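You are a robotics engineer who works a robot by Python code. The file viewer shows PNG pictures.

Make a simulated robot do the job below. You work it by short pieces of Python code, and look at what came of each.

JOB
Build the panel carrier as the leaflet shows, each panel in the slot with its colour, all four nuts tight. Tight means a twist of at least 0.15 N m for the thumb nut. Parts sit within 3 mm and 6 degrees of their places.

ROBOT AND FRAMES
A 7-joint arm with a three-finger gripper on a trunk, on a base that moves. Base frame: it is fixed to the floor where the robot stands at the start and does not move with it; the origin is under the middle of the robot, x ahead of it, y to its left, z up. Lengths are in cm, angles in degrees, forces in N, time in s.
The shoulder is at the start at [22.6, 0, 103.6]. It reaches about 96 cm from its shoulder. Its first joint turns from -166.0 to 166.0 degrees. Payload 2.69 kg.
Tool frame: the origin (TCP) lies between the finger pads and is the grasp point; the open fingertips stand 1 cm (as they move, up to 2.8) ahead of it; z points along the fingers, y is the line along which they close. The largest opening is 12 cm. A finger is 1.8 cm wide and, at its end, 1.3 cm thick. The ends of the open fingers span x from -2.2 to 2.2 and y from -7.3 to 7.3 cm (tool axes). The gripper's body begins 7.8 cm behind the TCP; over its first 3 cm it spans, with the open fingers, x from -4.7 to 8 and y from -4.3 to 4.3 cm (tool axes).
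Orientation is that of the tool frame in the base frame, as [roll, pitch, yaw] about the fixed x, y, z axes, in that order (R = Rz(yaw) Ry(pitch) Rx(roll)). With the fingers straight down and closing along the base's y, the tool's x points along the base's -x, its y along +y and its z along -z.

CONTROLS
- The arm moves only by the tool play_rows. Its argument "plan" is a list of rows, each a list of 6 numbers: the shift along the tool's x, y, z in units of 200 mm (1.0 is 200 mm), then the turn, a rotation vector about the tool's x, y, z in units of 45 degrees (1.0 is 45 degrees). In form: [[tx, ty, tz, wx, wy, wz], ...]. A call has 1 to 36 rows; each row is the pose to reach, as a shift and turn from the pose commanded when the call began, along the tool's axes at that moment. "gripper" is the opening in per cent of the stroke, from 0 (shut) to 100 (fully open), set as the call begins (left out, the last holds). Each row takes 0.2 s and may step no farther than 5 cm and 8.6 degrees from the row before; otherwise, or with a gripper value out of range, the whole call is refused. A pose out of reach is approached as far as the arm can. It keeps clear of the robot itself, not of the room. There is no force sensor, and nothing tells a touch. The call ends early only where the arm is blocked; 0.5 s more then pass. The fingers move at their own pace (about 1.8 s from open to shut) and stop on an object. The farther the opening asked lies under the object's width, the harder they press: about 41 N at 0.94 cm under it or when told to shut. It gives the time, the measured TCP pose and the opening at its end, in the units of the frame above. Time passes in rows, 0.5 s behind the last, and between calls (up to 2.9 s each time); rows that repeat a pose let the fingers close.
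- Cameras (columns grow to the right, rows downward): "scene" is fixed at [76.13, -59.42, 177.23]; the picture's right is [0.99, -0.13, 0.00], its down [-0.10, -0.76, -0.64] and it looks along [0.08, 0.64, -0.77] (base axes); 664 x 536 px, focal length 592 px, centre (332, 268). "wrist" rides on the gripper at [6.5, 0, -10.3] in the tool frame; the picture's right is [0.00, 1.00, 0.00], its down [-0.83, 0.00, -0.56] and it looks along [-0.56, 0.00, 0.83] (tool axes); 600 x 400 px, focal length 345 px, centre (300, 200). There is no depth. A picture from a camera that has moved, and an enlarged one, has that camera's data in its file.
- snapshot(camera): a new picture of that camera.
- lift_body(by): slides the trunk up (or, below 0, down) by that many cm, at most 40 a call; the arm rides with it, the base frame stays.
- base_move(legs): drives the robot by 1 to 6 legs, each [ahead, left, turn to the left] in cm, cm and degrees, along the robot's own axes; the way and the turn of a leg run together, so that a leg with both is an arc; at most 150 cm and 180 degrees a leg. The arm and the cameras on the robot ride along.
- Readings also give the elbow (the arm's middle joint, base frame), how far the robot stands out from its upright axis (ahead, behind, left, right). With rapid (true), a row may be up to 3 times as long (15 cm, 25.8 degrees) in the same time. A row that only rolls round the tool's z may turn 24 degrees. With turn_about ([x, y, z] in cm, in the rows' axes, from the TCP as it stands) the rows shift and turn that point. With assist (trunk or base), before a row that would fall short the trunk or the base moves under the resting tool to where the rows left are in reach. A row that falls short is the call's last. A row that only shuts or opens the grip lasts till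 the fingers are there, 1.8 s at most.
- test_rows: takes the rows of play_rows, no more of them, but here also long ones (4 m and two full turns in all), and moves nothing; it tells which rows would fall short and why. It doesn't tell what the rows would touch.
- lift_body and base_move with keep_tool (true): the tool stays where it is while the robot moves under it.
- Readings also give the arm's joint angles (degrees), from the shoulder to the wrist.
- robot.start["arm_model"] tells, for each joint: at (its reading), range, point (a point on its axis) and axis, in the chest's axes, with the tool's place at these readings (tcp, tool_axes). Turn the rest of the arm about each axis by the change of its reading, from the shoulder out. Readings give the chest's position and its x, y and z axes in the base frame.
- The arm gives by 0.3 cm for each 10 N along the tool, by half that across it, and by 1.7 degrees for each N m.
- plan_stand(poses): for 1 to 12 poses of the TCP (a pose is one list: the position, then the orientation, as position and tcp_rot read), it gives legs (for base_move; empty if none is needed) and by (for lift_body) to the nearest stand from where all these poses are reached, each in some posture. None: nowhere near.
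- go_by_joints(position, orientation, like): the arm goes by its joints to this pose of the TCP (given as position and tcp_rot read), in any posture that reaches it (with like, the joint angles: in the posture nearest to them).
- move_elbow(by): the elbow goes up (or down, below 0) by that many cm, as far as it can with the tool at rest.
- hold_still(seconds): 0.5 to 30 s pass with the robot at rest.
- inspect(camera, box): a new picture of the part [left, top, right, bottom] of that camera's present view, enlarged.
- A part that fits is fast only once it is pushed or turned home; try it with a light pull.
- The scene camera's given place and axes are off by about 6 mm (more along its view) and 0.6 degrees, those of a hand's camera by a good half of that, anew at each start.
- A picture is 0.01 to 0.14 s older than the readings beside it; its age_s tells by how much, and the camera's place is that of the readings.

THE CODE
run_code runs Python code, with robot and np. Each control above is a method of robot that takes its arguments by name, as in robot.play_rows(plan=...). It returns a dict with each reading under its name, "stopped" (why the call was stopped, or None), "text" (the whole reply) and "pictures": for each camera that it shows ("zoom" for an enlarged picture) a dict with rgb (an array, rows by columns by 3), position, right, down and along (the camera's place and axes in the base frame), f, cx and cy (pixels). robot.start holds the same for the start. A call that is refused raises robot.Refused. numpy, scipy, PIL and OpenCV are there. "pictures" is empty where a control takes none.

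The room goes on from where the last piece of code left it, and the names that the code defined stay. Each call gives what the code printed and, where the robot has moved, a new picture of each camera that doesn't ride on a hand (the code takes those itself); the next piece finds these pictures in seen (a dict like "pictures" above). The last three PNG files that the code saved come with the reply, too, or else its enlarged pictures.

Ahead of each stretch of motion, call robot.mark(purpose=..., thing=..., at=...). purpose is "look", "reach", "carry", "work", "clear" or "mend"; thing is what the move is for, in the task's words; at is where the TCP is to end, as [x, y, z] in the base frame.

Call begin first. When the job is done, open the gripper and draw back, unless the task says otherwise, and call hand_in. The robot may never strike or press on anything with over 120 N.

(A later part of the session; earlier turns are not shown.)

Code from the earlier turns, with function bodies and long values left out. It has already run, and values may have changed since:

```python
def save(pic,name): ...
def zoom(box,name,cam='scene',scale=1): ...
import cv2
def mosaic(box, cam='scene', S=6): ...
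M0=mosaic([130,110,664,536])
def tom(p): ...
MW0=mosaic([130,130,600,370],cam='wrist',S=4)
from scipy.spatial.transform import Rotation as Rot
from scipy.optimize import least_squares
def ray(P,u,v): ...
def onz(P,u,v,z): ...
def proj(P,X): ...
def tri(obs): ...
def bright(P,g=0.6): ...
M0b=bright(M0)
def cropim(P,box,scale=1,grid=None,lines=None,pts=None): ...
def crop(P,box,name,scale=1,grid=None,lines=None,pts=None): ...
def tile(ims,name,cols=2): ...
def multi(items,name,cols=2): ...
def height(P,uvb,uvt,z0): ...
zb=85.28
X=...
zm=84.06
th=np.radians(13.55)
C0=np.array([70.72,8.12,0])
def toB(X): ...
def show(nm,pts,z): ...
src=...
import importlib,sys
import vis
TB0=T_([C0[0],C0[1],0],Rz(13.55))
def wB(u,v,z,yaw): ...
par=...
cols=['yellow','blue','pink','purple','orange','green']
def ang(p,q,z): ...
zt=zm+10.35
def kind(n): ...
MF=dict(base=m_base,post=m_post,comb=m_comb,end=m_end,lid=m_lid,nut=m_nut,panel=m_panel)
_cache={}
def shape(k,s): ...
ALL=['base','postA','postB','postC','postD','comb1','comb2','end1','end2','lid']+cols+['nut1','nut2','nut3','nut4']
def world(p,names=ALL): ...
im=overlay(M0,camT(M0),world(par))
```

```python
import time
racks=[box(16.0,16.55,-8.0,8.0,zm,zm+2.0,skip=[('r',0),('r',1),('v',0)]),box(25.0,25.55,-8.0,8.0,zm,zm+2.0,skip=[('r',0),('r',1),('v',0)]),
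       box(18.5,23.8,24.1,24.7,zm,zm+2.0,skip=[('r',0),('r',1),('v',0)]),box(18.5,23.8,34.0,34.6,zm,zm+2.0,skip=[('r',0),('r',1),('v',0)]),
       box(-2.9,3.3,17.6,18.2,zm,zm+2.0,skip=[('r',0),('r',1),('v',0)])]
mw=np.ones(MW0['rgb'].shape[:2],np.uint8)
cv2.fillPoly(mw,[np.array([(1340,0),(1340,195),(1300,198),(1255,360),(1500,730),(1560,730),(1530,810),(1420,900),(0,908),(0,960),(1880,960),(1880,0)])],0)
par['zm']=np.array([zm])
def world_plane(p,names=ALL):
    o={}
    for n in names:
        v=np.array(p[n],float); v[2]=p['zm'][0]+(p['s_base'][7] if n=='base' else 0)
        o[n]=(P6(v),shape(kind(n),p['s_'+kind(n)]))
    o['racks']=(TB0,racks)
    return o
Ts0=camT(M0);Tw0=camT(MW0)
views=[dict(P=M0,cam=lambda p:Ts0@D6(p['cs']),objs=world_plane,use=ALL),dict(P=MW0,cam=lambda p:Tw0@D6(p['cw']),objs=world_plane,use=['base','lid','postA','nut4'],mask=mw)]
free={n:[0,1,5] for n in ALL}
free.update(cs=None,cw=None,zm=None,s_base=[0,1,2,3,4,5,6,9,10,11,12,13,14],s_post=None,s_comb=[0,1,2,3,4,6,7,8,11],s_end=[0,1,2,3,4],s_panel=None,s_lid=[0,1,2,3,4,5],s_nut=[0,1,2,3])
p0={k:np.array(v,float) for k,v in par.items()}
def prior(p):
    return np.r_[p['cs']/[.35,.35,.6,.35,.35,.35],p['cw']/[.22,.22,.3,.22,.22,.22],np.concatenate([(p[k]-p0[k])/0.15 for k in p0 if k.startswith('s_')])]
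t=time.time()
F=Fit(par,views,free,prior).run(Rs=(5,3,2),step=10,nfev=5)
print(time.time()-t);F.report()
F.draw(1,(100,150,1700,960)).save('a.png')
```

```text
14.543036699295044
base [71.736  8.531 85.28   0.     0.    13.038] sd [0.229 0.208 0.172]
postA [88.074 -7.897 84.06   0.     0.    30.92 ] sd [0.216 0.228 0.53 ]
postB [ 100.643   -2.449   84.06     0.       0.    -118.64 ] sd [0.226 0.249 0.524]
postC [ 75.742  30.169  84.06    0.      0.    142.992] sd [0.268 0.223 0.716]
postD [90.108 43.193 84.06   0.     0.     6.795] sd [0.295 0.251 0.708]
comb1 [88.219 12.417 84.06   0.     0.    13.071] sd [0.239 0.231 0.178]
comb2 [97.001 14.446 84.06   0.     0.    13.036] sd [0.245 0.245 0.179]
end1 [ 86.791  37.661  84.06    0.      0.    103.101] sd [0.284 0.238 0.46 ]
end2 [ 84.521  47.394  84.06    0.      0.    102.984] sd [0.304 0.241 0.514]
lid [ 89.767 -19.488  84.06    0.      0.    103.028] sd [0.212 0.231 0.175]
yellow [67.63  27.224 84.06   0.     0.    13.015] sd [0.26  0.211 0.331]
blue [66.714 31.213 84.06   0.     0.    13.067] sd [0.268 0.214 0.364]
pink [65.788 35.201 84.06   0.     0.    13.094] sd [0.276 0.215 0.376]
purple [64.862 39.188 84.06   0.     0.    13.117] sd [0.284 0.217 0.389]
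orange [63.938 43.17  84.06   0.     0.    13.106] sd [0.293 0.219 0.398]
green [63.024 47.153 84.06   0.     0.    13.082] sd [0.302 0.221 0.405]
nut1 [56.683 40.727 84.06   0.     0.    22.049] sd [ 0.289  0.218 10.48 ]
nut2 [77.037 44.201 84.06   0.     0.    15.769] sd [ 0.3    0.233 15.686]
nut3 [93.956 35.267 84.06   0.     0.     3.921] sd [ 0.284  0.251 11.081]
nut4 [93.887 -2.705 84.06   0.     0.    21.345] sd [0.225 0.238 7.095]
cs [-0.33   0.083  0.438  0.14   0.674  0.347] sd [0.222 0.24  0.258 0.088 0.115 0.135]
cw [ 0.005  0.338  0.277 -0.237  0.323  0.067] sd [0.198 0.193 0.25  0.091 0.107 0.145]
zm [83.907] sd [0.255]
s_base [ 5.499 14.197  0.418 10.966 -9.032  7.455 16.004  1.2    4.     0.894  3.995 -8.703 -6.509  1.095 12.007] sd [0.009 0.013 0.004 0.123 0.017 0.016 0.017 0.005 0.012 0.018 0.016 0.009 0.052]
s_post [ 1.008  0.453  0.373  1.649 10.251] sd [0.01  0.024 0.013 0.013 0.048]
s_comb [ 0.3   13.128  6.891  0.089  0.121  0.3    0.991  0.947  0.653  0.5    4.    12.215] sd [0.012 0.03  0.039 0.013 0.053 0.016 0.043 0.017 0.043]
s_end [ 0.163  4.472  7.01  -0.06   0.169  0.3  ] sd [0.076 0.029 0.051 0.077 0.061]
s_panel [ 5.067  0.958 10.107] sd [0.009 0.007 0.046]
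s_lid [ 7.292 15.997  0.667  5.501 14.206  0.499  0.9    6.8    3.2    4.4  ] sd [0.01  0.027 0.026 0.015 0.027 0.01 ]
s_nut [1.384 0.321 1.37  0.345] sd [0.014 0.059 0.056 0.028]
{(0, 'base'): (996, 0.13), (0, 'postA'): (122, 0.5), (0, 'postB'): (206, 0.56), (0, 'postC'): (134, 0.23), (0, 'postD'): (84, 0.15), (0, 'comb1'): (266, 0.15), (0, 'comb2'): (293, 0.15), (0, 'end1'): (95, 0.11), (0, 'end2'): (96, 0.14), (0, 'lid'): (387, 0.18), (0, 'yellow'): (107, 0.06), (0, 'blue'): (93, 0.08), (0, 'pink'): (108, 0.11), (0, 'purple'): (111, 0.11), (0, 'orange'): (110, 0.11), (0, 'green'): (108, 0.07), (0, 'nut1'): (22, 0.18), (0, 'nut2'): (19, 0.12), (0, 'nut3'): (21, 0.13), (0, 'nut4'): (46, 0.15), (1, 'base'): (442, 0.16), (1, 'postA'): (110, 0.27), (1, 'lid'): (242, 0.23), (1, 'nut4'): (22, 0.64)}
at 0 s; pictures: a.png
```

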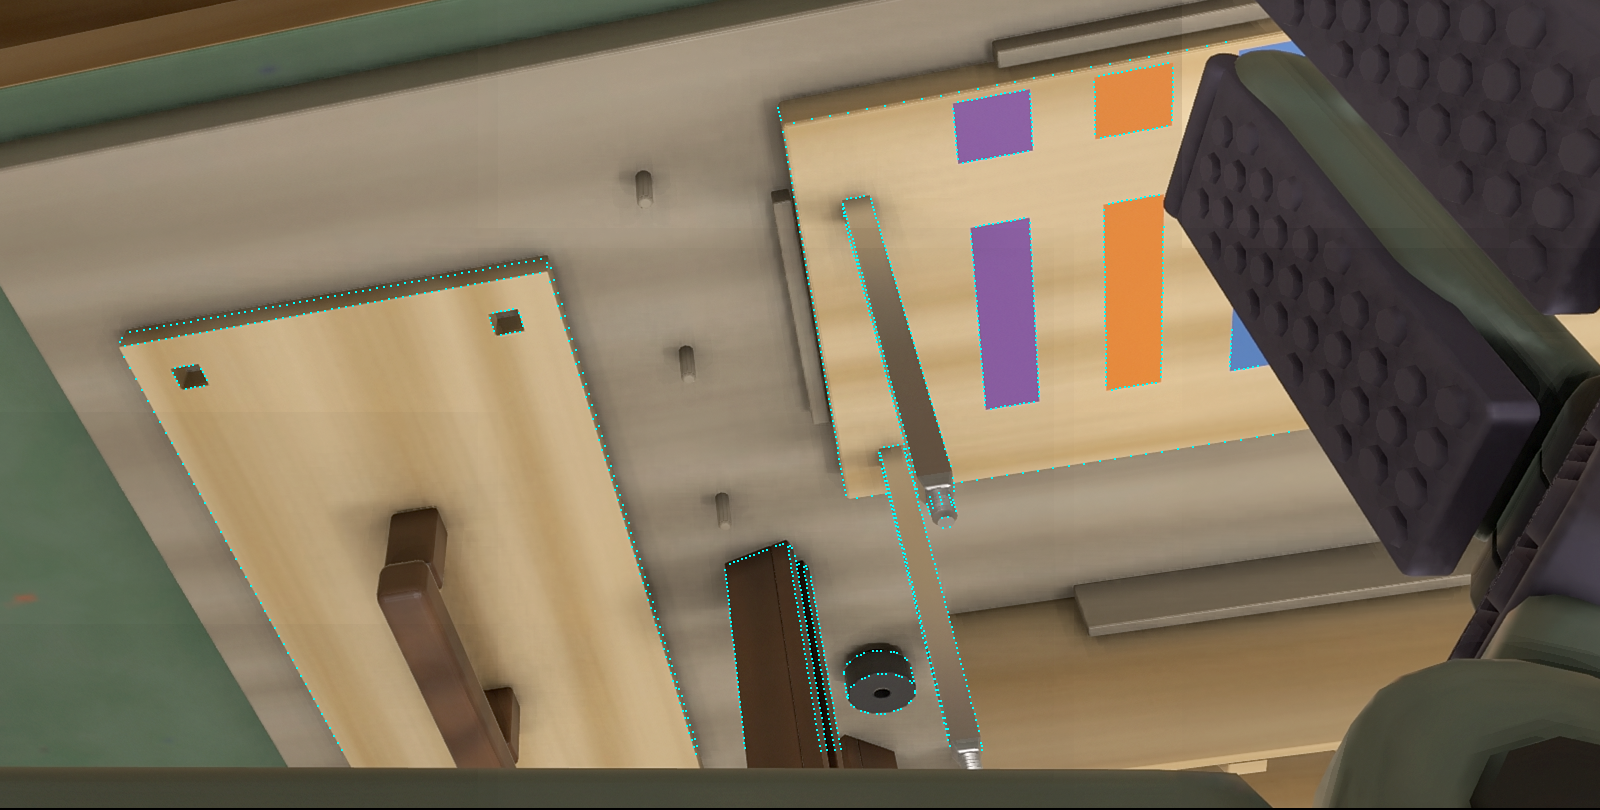

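```python
par={k:np.array(v,float) for k,v in F.par.items()}
zm=float(par['zm'][0])
for n in ALL: par[n][2]=zm+(1.2 if n=='base' else 0)
TB=P6(par['base']); thB=par['base'][5]
Tsc=Ts0@D6(par['cs'])
for n in ALL: print(n,toP6(inv(TB)@P6(par[n])))
AM=robot.start['arm_model']
q0=np.array(AM['at']);AP=np.array(AM['point']);AX=np.array(AM['axis']);AX/=np.linalg.norm(AX,axis=1)[:,None]
RNG=np.array(AM['range'])
u_,s_,vt_=np.linalg.svd(np.array(AM['tool_axes']).T);Tt0=T_(AM['tcp'],u_@vt_)
def fk(q,full=False):
    T=np.eye(4);pts=[]
    for i in range(7):
        pts.append(ap(T,AP[i]))
        R=rv(AX[i]*(q[i]-q0[i]));T=T@T_(AP[i]-R@AP[i],R)
    return (T@Tt0,pts) if full else T@Tt0
def tool(p,psi): # fingers down, tool x heading psi
    return T_(p,Rz(psi)@np.diag([1.,-1,-1]))
def ik(Tc,qi,ez=None,w=0.002):
    def f(q):
        T,pts=fk(q,True);d=toD6(inv(Tc)@T)
        r=np.r_[d[:3],d[3:]*0.3,(q-qi)*w]
        return np.r_[r,(pts[3][2]-ez)*0.05] if ez is not None else r
    s=least_squares(f,np.clip(qi,RNG[:,0]+.01,RNG[:,1]-.01),bounds=(RNG[:,0],RNG[:,1]),max_nfev=60)
    return s.x,np.linalg.norm(s.fun[:6]),fk(s.x,True)[1]
def B(u,v,z): return ap(TB,[u,v,z])
keys=[('A',par['postA'][:3]+[0,0,10.4],121),('A^',par['postA'][:3]+[0,0,25],121),('r--^',B(-5.5,-14.2,24),103),('r--',B(-5.5,-14.2,10.4),103),
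('B',par['postB'][:3]+[0,0,10.4],151),('B^',par['postB'][:3]+[0,0,22],151),('r+-^',B(5.5,-14.2,24),13),
('C',par['postC'][:3]+[0,0,10.4],53),('r++^',B(5.5,14.2,24),103),('D',par['postD'][:3]+[0,0,10.4],97),('D^',par['postD'][:3]+[0,0,22],97),('r-+^',B(-5.5,14.2,24),13),('r-+',B(-5.5,14.2,10.4),13),
('comb2',par['comb2'][:3]+[0,0,7],-77),('c-',B(-5.5,0,7),103),('c-^',B(-5.5,0,20),103),('end2',par['end2'][:3]+[0,0,7],13),('green^',par['green'][:3]+[0,0,25],13),('lid',par['lid'][:3]+[0,0,5],13),('nut1',par['nut1'][:3]+[0,0,3],100),('nut3',par['nut3'][:3]+[0,0,3],100)]
def chestT(x,y,h,z=103.53): return T_([x,y,0],Rz(h))@T_([12.73,0,z])
for st in [(17,3,13),(19,0,13)]:
    print(st,'edge dist',ap(inv(TB),[st[0],st[1],0])[0]+13.4)
    Tc=inv(chestT(*st));qq=q0.copy()
    for nm,p,psi in keys:
        q,e,pts=ik(Tc@tool(p,psi),np.r_[q0[:6],0],ez=16)
        print('  %6s'%nm,np.round(q),'err %.2f'%e,'d %.1f'%np.linalg.norm(pts[5]-pts[1]),'elb',np.round(ap(inv(Tc),pts[3])))
```

```text
base [0. 0. 0. 0. 0. 0.]
postA [ 12.21  -19.69   -1.2     0.      0.     17.882]
postB [  25.685  -17.218   -1.2      0.       0.    -131.678]
postC [  8.784  20.176  -1.2     0.      0.    129.954]
postD [25.717 29.623 -1.2    0.     0.    -6.243]
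comb1 [16.935  0.067 -1.2    0.     0.     0.033]
comb2 [25.948  0.062 -1.2    0.     0.    -0.003]
end1 [21.239 24.982 -1.2    0.     0.    90.062]
end2 [21.222 34.976 -1.2    0.     0.    89.946]
lid [ 11.245 -31.364  -1.2     0.      0.     89.99 ]
yellow [ 0.217 19.137 -1.2    0.     0.    -0.023]
blue [ 0.224 23.23  -1.2    0.     0.     0.028]
pink [ 0.222 27.325 -1.2    0.     0.     0.056]
purple [ 0.219 31.417 -1.2    0.     0.     0.079]
orange [ 0.217 35.506 -1.2    0.     0.     0.068]
green [ 0.226 39.592 -1.2    0.     0.     0.044]
nut1 [-7.402 34.762 -1.2    0.     0.     9.011]
nut2 [13.211 33.554 -1.2    0.     0.     2.73 ]
nut3 [27.678 21.034 -1.2    0.     0.    -9.117]
nut4 [ 19.044 -15.944  -1.2     0.      0.      8.307]
(17, 3, 13) edge dist -41.17296737024683
       A [ 82. 116. -92.  96. -64.  85. -95.] err 0.00 d 53.4 elb [ 54. -21. 119.]
      A^ [ 77. 114. -73.  82. -67. 109. -95.] err 0.00 d 59.0 elb [ 56. -19. 119.]
    r--^ [105. 113. -55. 115. -53. 108. -66.] err 0.00 d 44.6 elb [ 41. -24. 119.]
     r-- [111. 114. -73. 129. -61.  87. -68.] err 0.00 d 37.2 elb [ 38. -24. 119.]
       B [  55.  117. -108.   67.  -58.   86. -132.] err 0.00 d 64.0 elb [ 66. -11. 119.]
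      B^ [  52.  116.  -91.   53.  -69.  105. -134.] err 0.01 d 67.6 elb [ 67.  -9. 119.]
    r+-^ [ 86. 114. -65. 100. -61. 109.  24.] err 0.00 d 51.9 elb [ 52. -22. 120.]
       C [ 44. 116. -84. 114. -64.  85.  31.] err 0.00 d 45.1 elb [ 69.  -5. 119.]
    r++^ [ 51. 113. -60. 108. -57. 108. -21.] err 0.00 d 47.9 elb [ 67.  -9. 120.]
       D [  12.  117. -107.   68.  -59.   85.  -33.] err 0.00 d 63.5 elb [ 72.  12. 119.]
      D^ [  9. 116. -90.  55. -68. 104. -35.] err 0.00 d 67.1 elb [ 71.  14. 119.]
    r-+^ [ 58. 113. -48. 124. -45. 107.  82.] err 0.00 d 39.9 elb [ 64. -13. 120.]
     r-+ [ 64. 114. -66. 140. -56.  86.  80.] err 0.00 d 31.4 elb [ 62. -15. 120.]
   comb2 [  46.  118. -107.   81.  -60.   79.  118.] err 0.00 d 59.2 elb [ 68.  -7. 119.]
      c- [ 94. 114. -71. 143. -61.  81. -40.] err 0.00 d 29.8 elb [ 47. -23. 119.]
     c-^ [ 91. 113. -52. 130. -48. 101. -39.] err 0.00 d 37.1 elb [ 49. -23. 119.]
    end2 [   8.  118. -110.   76.  -58.   80.   60.] err 0.00 d 61.0 elb [ 71.  14. 119.]
  green^ [  8. 115. -68.  94. -62. 108.  96.] err 0.00 d 54.1 elb [ 71.  14. 120.]
     lid [  81.  117. -109.   84.  -60.   76.   -6.] err 0.00 d 58.3 elb [ 54. -21. 119.]
    nut1 [ 18. 116. -91. 128. -69.  74.  21.] err 0.00 d 37.7 elb [ 72.   9. 119.]
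    nut3 [  19.  118. -118.   75.  -54.   73.  -44.] err 0.00 d 61.5 elb [ 72.   8. 119.]
(19, 0, 13) edge dist -39.9013254661967
       A [ 83. 116. -89. 102. -65.  85. -89.] err 0.00 d 50.8 elb [ 56. -24. 119.]
      A^ [ 78. 114. -70.  88. -65. 109. -89.] err 0.00 d 56.6 elb [ 58. -23. 119.]
    r--^ [104. 112. -52. 120. -50. 108. -60.] err 0.00 d 42.3 elb [ 43. -27. 119.]
     r-- [111. 114. -70. 134. -59.  87. -63.] err 0.00 d 34.4 elb [ 40. -27. 119.]
       B [  57.  117. -103.   74.  -61.   86. -125.] err 0.00 d 61.7 elb [ 67. -15. 119.]
      B^ [  54.  115.  -86.   62.  -69.  104. -127.] err 0.00 d 65.3 elb [ 68. -14. 119.]
    r+-^ [ 86. 114. -62. 105. -58. 108.  30.] err 0.00 d 49.6 elb [ 54. -25. 120.]
       C [ 39. 116. -84. 114. -64.  85.  36.] err 0.00 d 45.1 elb [ 72.  -6. 119.]
    r++^ [ 46. 113. -59. 109. -56. 108. -15.] err 0.00 d 47.6 elb [ 70. -10. 120.]
       D [   8.  117. -108.   68.  -58.   85.  -30.] err 0.00 d 63.6 elb [ 73.  11. 119.]
      D^ [  5. 116. -90.  55. -68. 104. -32.] err 0.00 d 67.2 elb [ 73.  13. 119.]
    r-+^ [ 50. 113. -48. 124. -45. 107.  90.] err 0.00 d 39.9 elb [ 68. -12. 120.]
     r-+ [ 57. 114. -66. 140. -56.  86.  87.] err 0.00 d 31.3 elb [ 67. -15. 120.]
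   comb2 [  46.  117. -104.   85.  -61.   79.  124.] err 0.00 d 57.7 elb [ 70.  -9. 119.]
      c- [ 90. 114. -69. 146. -60.  81. -32.] err 0.00 d 28.1 elb [ 52. -26. 119.]
     c-^ [ 86. 112. -49. 132. -46. 101. -31.] err 0.00 d 35.7 elb [ 53. -25. 119.]
    end2 [   4.  118. -111.   75.  -57.   80.   63.] err 0.00 d 61.5 elb [ 73.  14. 119.]
  green^ [  2. 115. -69.  91. -64. 108.  98.] err 0.00 d 55.5 elb [ 72.  15. 120.]
     lid [  85.  117. -104.   92.  -62.   77.    0.] err 0.00 d 55.2 elb [ 55. -25. 119.]
    nut1 [ 11. 116. -92. 125. -69.  74.  24.] err 0.00 d 39.5 elb [ 73.  10. 119.]
    nut3 [  16.  118. -118.   76.  -55.   73.  -40.] err 0.00 d 61.2 elb [ 74.   6. 119.]
at 0 s; pictures: none, as the robot has not moved
```

```python
zoom([0,200,330,536],'a.png',scale=1.5)
MG0=mosaic([0,280,150,440])
crop(bright(MG0,0.8),[0,0,900,960],'b.png',grid=100)
MF0=mosaic([0,90,600,400],cam='wrist',S=3)
crop(bright(MF0,0.6),[0,0,1800,930],'c.png',grid=100,scale=0.9)
print(onz(robot.start['pictures']['scene'],80,482,0),onz(robot.start['pictures']['scene'],-5,495,0))
```

```text
[ 9.309 14.489  0.   ] [-15.067  13.691   0.   ]
at 0 s; pictures: a.png, b.png, c.png
```

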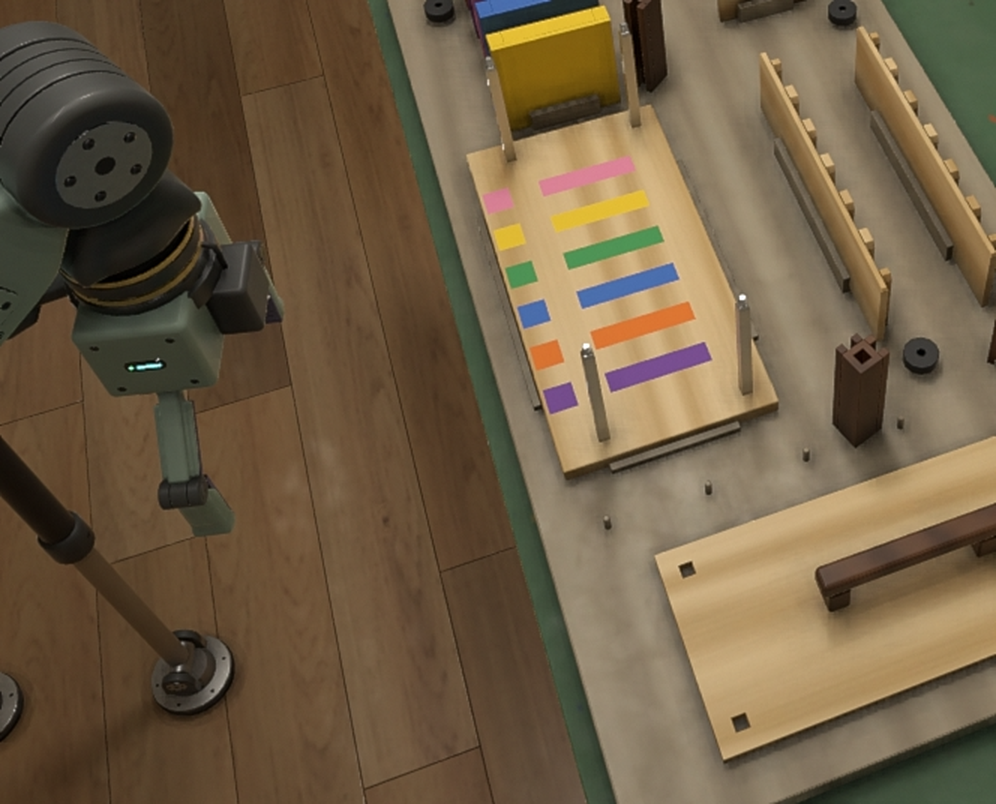

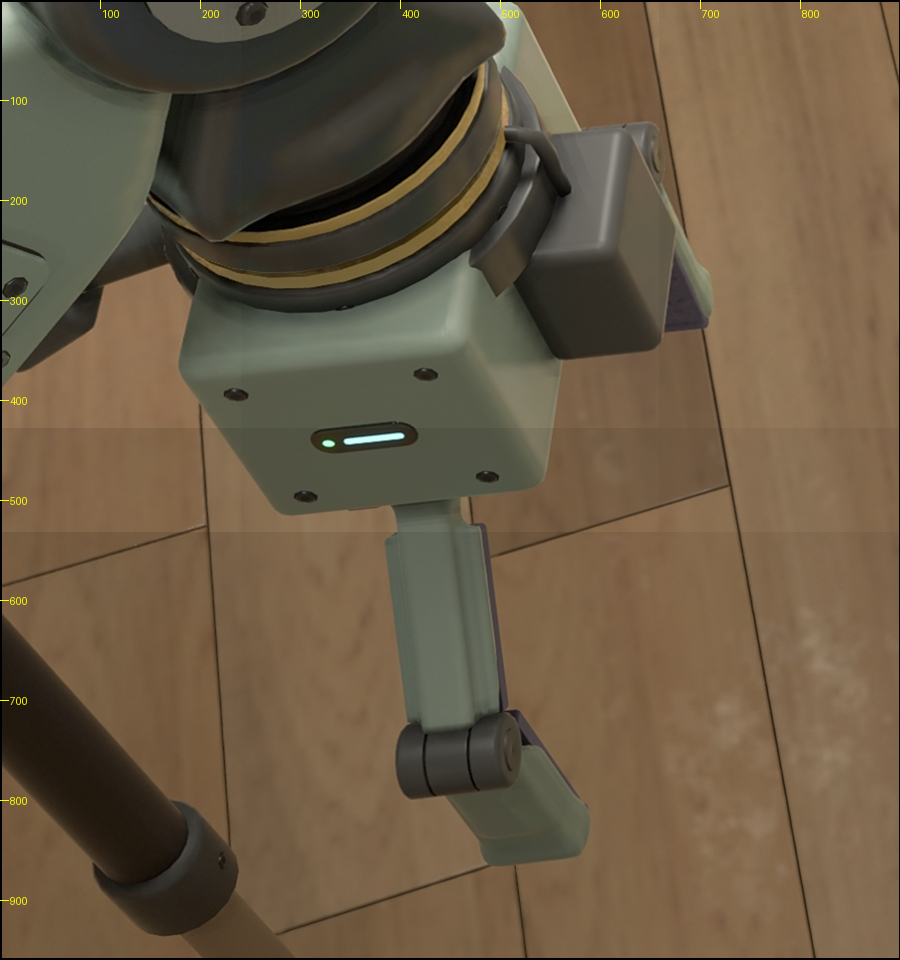

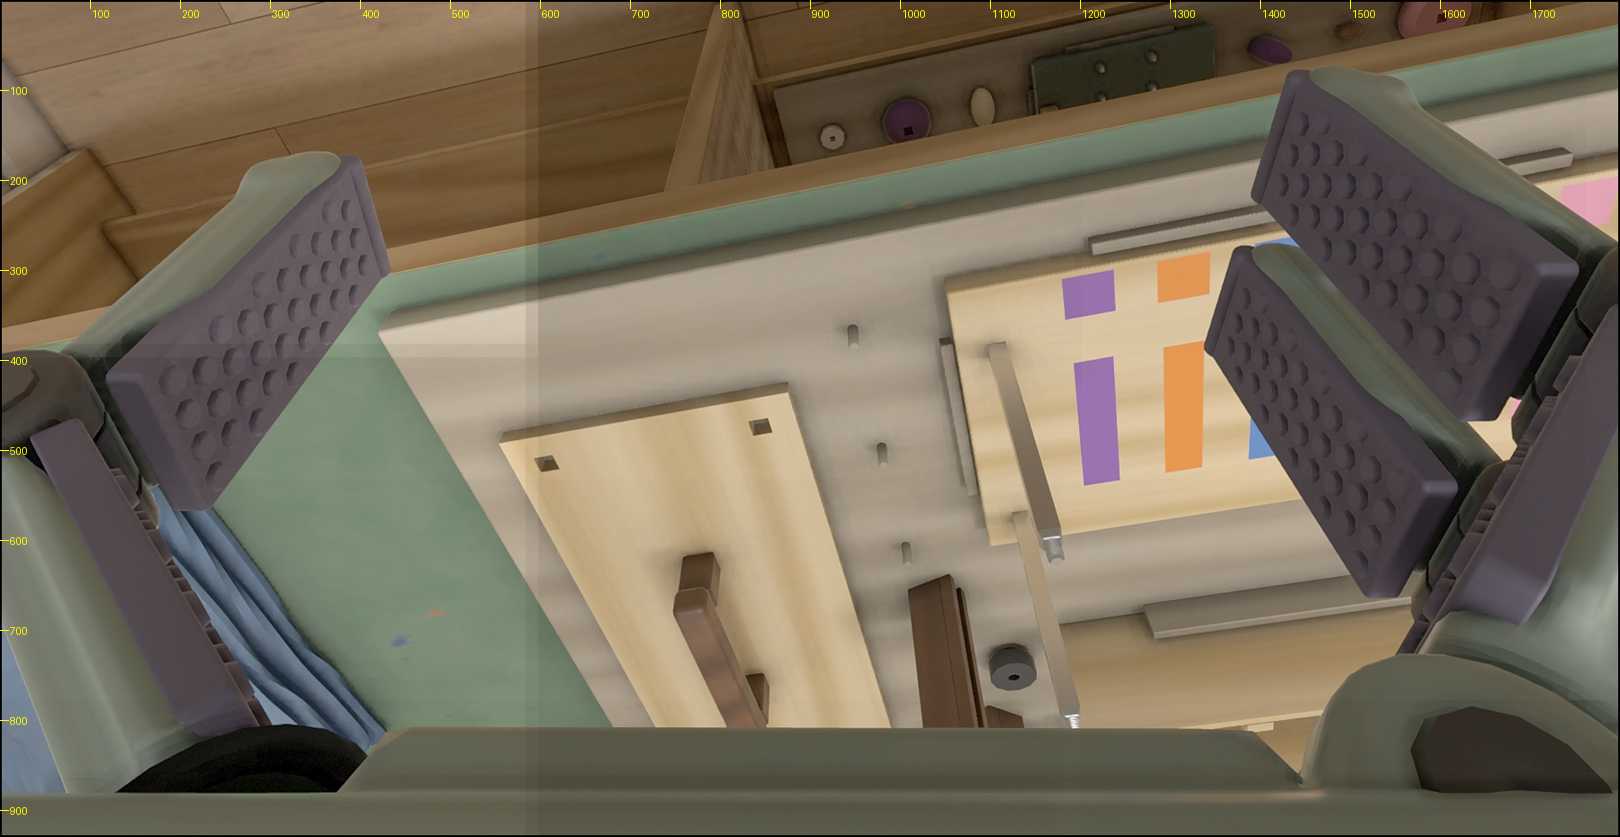

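```python
LOG=[]
def readT(r): return T_(r['position'],Rot.from_euler('xyz',r['tcp_rot'],degrees=True).as_matrix())
FL=np.diag([1.,-1,-1,1])
def tp(T): return toP6(T@FL)     # x,y,z,tiltx,tilty,psi
def pt(v): return P6(v)@FL
def chest(r): return T_(r['chest position'],np.array(r['chest axes']).T)
robot.mark(purpose='reach',thing='first corner post',at=[68.6,-0.5,108.2])
r=robot.base_move(legs=[[16.5,1.4,13.0]])
print(r['text']); last=r
```

```text
time: 1.7
position: [68.29, -0.72, 108.22]
tcp_rot: [180.0, 0.0, -167.2]
finger_gap: 11.99
joint angles: [91.7, 104.9, -50.0, 119.6, -54.4, 114.5, -138.7]
elbow: [47.07, -25.03, 115.06]
trunk travel left (down, up): [-61.3, 0.0]
robot x, y, heading: [15.97, 2.92, 13.1]
stands out: [55.4, 30.6, 30.6, 41.7]
chest position: [28.18, 6.02, 103.6]
chest axes: [[0.9752, 0.2214, -0.0004], [-0.2214, 0.9752, -0.0001], [0.0004, 0.0002, 1.0]]
at 2 s; pictures: scene
```

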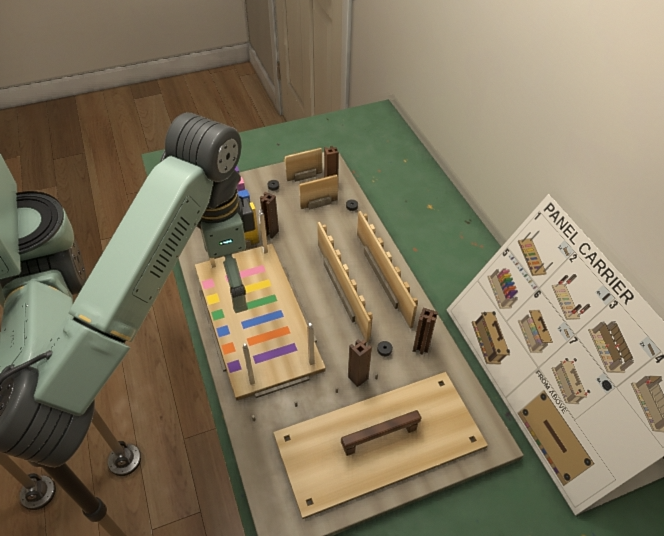

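```python
def mosaic(box,cam='scene',S=6):
    l,t,r_,b=[int(v) for v in box]
    P0=robot.snapshot(camera=cam)['pictures'][cam]
    H,W=P0['rgb'].shape[:2]
    l=max(l,0);t=max(t,0);r_=min(r_,W);b=min(b,H)
    out=np.zeros((int((b-t)*S),int((r_-l)*S),3),np.float32); wt=np.zeros(out.shape[:2],np.float32)
    tw,th=int(W/S),int(H/S);ov=10
    def sp(a,b,w,M):
        if b-a<=w: return [int(min(max((a+b-w)//2,0),M-w))]
        n=int(np.ceil((b-a-w)/(w-ov)))+1; return [int(round(x)) for x in np.linspace(a,b-w,n)]
    for x in sp(l,r_,tw,W):
        for y in sp(t,b,th,H):
            z=robot.inspect(camera=cam,box=[x,y,x+tw,y+th])['pictures']['zoom']
            a=S/(z['f']/P0['f'])
            ox=S*(P0['cx']-l)-a*z['cx']; oy=S*(P0['cy']-t)-a*z['cy']
            M=np.array([[a,0,ox+0.5*a-0.5],[0,a,oy+0.5*a-0.5]])
            w=cv2.warpAffine(z['rgb'].astype(np.float32),M,(out.shape[1],out.shape[0]),flags=cv2.INTER_CUBIC,borderMode=cv2.BORDER_REPLICATE)
            h_,w_=z['rgb'].shape[:2]
            fx=np.minimum(np.arange(w_),np.arange(w_)[::-1])/(ov*S);fy=np.minimum(np.arange(h_),np.arange(h_)[::-1])/(ov*S)
            m=(np.clip(fy,1e-3,1)[:,None]*np.clip(fx,1e-3,1)[None]).astype(np.float32)
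            m=cv2.warpAffine(m,M,(out.shape[1],out.shape[0]),flags=cv2.INTER_NEAREST)
            out+=w*m[...,None]; wt+=m
    out=np.clip(out/np.maximum(wt,1e-9)[...,None],0,255).astype(np.uint8)
    return dict(rgb=out,position=P0['position'],right=P0['right'],down=P0['down'],along=P0['along'],f=P0['f']*S,cx=S*(P0['cx']-l),cy=S*(P0['cy']-t))
t=time.time()
W1=mosaic([0,0,600,400],'wrist',3);print(time.time()-t)
W1['r']=last
Rn=np.array([[0,1,0],[-0.8316,0,-0.5553],[-0.5553,0,0.8316]]).T
u_,s_,vt_=np.linalg.svd(Rn);Xn=T_([6.5,0,-10.3],u_@vt_)
MF0['r']=robot.start
for P in (MF0,W1):
    r=P['r'];print('cam in tcp',toD6(inv(Xn)@inv(readT(r))@camT(P)),'fk',tp(chest(r)@fk(np.array(r['joint angles']))),'read',tp(readT(r)),'fromcam',tp(camT(P)@inv(Xn)))
F=Fit(dict(c=par['cw']),[dict(P=W1,cam=lambda p:camT(W1)@D6(p['c']),objs=lambda p:world(par))],dict(c=None))
F.measure(5);F.draw(0,scale=0.9).save('a.png')
```

```text
17.533132076263428
cam in tcp [ 0.09   0.153  0.042 -0.     0.089 -0.233] fk [ 50.309 -15.328 108.216  -0.023   0.039 179.902] read [  50.15  -15.37  108.21    0.      0.   -180.  ] fromcam [  50.3    -15.262  108.26    -0.056   -0.    -179.757]
cam in tcp [ 0.144  0.079 -0.043 -0.039  0.117 -0.212] fk [  68.208   -0.665  108.241   -0.11     0.063 -167.233] read [  68.29   -0.72  108.22    0.      0.   -167.2 ] fromcam [  68.3     -0.545  108.304   -0.011   -0.043 -166.959]
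at 2 s; pictures: a.png
```

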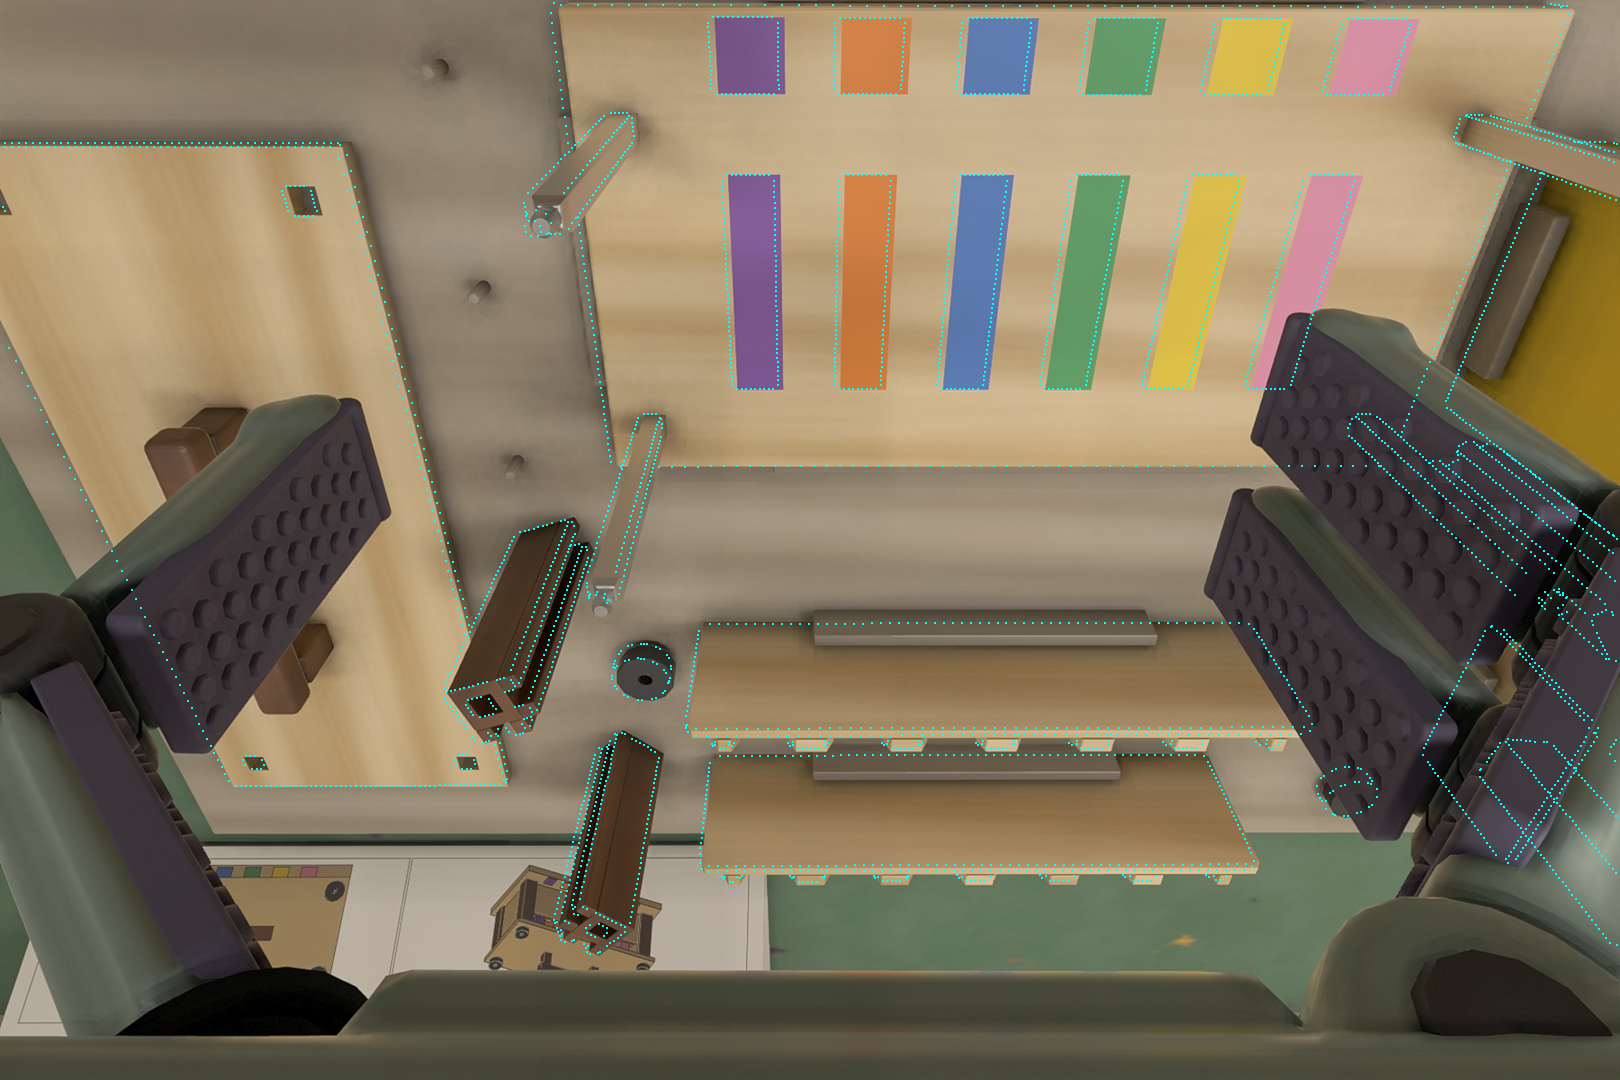

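```python
def ray_t(P,X,u,v):
    d=X[:3,:3]@np.array([(u-P['cx'])/P['f'],(v-P['cy'])/P['f'],1]);return X[:3,3],d
for nm,y,pts in [('single',-6,[(395,172),(433,303),(119,415),(228,566)]),('front',6,[(1440,80),(1391,218),(1752,297),(1640,465)]),('rear',6,[(1378,276),(1339,388),(1617,540),(1535,662)])]:
    for p in pts:
        o,d=ray_t(MF0,Xn,*p);print(nm,o+d*(y-o[1])/d[1])
multi([(bright(W1,0.5),[60,400,500,880],2,50),(bright(W1,0.5),[1320,320,1800,960],1.6,50)],'a.png')
```

```text
single [ 1.23  -6.     0.972]
single [-0.598 -6.     0.955]
single [ 1.54  -6.    -4.048]
single [-0.386 -6.    -3.783]
front [2.422 6.    0.809]
front [0.613 6.    0.981]
front [ 2.644  6.    -4.108]
front [ 0.928  6.    -3.927]
rear [-0.153  6.     0.884]
rear [-2.017  6.     1.027]
rear [ 0.227  6.    -4.071]
rear [-1.541  6.    -3.907]
at 2 s; pictures: a.png
```

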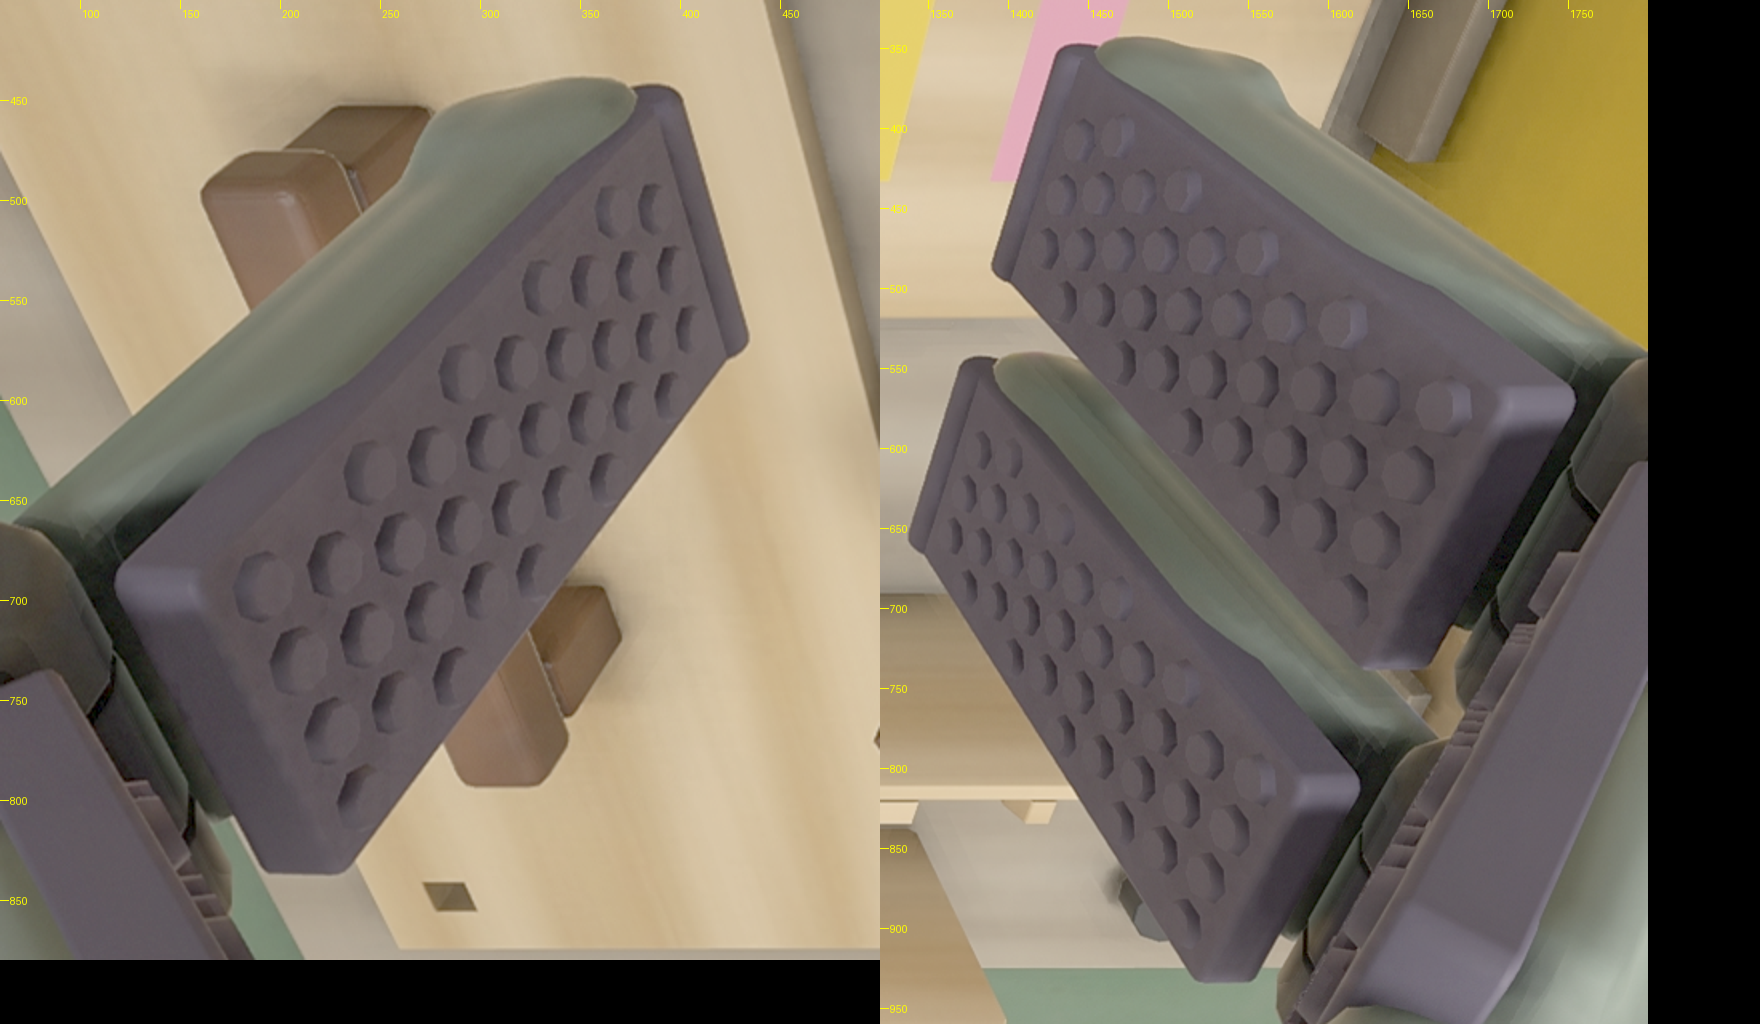

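```python
def tipz(g): return 2.8-1.8*(max(g-1.5,0)/10.5)**2
Xc=Xn@np.eye(4); Xc[0,3]-=0.25
def gmask(P,g,X=None,mg=0.15):
    X=Xc if X is None else X
    H,W=P['rgb'].shape[:2];m=np.ones((H,W),np.uint8);S=P['f']/345.1;tz=tipz(g)
    for sg,x0,x1 in[(-1,-.9,.9),(1,.4,2.2),(1,-2.2,-.4)]:
        xs=(x0-mg,x1+mg)
        d=[(x,sg*y,z) for x in xs for y,z in[(g/2-mg,tz+mg),(g/2+1.45,tz+mg),(g/2-mg,tz-4.7),(g/2+1.6,tz-5.0)]]
        k=[(x,sg*y,z) for x in (x0-.3,x1+.3) for y,z in[(g/2+0.1,tz-4.6),(g/2+2.2,tz-4.8),(g/2+2.2,tz-6.2),(g/2-0.4,tz-5.6),(1.2,-7.5),(4,-7.5)]]
        for pts in(d,k):
            u,z=prj(Kof(P),X,np.array(pts));cv2.fillConvexPoly(m,cv2.convexHull(np.clip(u,-3e4,3e4).astype(np.int32)),0)
    def q(u,v): return (int(P['cx']+(u-300)*S),int(P['cy']+(v-200)*S))
    cv2.fillPoly(m,[np.array([q(0,354),q(480,354),q(505,328),q(545,312),q(600,325),q(600,400),q(0,400)])],0)
    return m
def locate(P,g,names=None,T0=None,Rs=(10,5,3,2),objs=None):
    T0=camT(P)@D6(par['cw']) if T0 is None else T0
    ob=world(par,names or PLACED) if objs is None else objs
    F=Fit(dict(c=np.zeros(6)),[dict(P=P,cam=lambda p:T0@D6(p['c']),objs=lambda p:ob,mask=gmask(P,g))],dict(c=None),lambda p:p['c']/1.0).run(Rs=Rs,step=10)
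    return T0@D6(F.par['c']),F
PLACED=list(ALL)
MF0['Tw'],F0=locate(MF0,12);F0.report()
W1['Tw'],F=locate(W1,12);F.report()
for P in(MF0,W1): print(toD6(inv(camT(P))@P['Tw']))
m=gmask(W1,12);Q=dict(W1);Q['rgb']=(W1['rgb']*(0.5+0.5*m[...,None])).astype(np.uint8);Q.pop('lin',None)
overlay(Q,W1['Tw'],world(par),scale=0.9,mask=m).save('a.png')
multi_=[overlay(W1,W1['Tw'],world(par),box=b,scale=4,gam=0.55,step=10) for b in[(480,700,680,860),(590,900,790,1060)]]
tile(multi_,'b.png')
```

```text
c [-0.017 -0.029  0.009 -0.04   0.023  0.006] sd [0.051 0.09  0.053 0.117 0.062 0.04 ]
{(0, 'base'): (296, 0.15), (0, 'postA'): (79, 0.18), (0, 'postB'): (4, 1.02), (0, 'comb1'): (1, 0.01), (0, 'lid'): (182, 0.15), (0, 'nut4'): (20, 0.46)}
c [-0.164  0.132  0.082  0.265 -0.064 -0.066] sd [0.021 0.027 0.008 0.039 0.029 0.017]
{(0, 'base'): (864, 0.15), (0, 'postA'): (130, 0.85), (0, 'postB'): (130, 0.95), (0, 'comb1'): (188, 0.74), (0, 'comb2'): (142, 0.71), (0, 'lid'): (224, 0.44), (0, 'yellow'): (19, 0.67), (0, 'nut4'): (20, 0.87)}
[-0.012  0.309  0.285 -0.277  0.347  0.073]
[-0.159  0.469  0.359  0.028  0.259  0.001]
at 2 s; pictures: a.png, b.png
```

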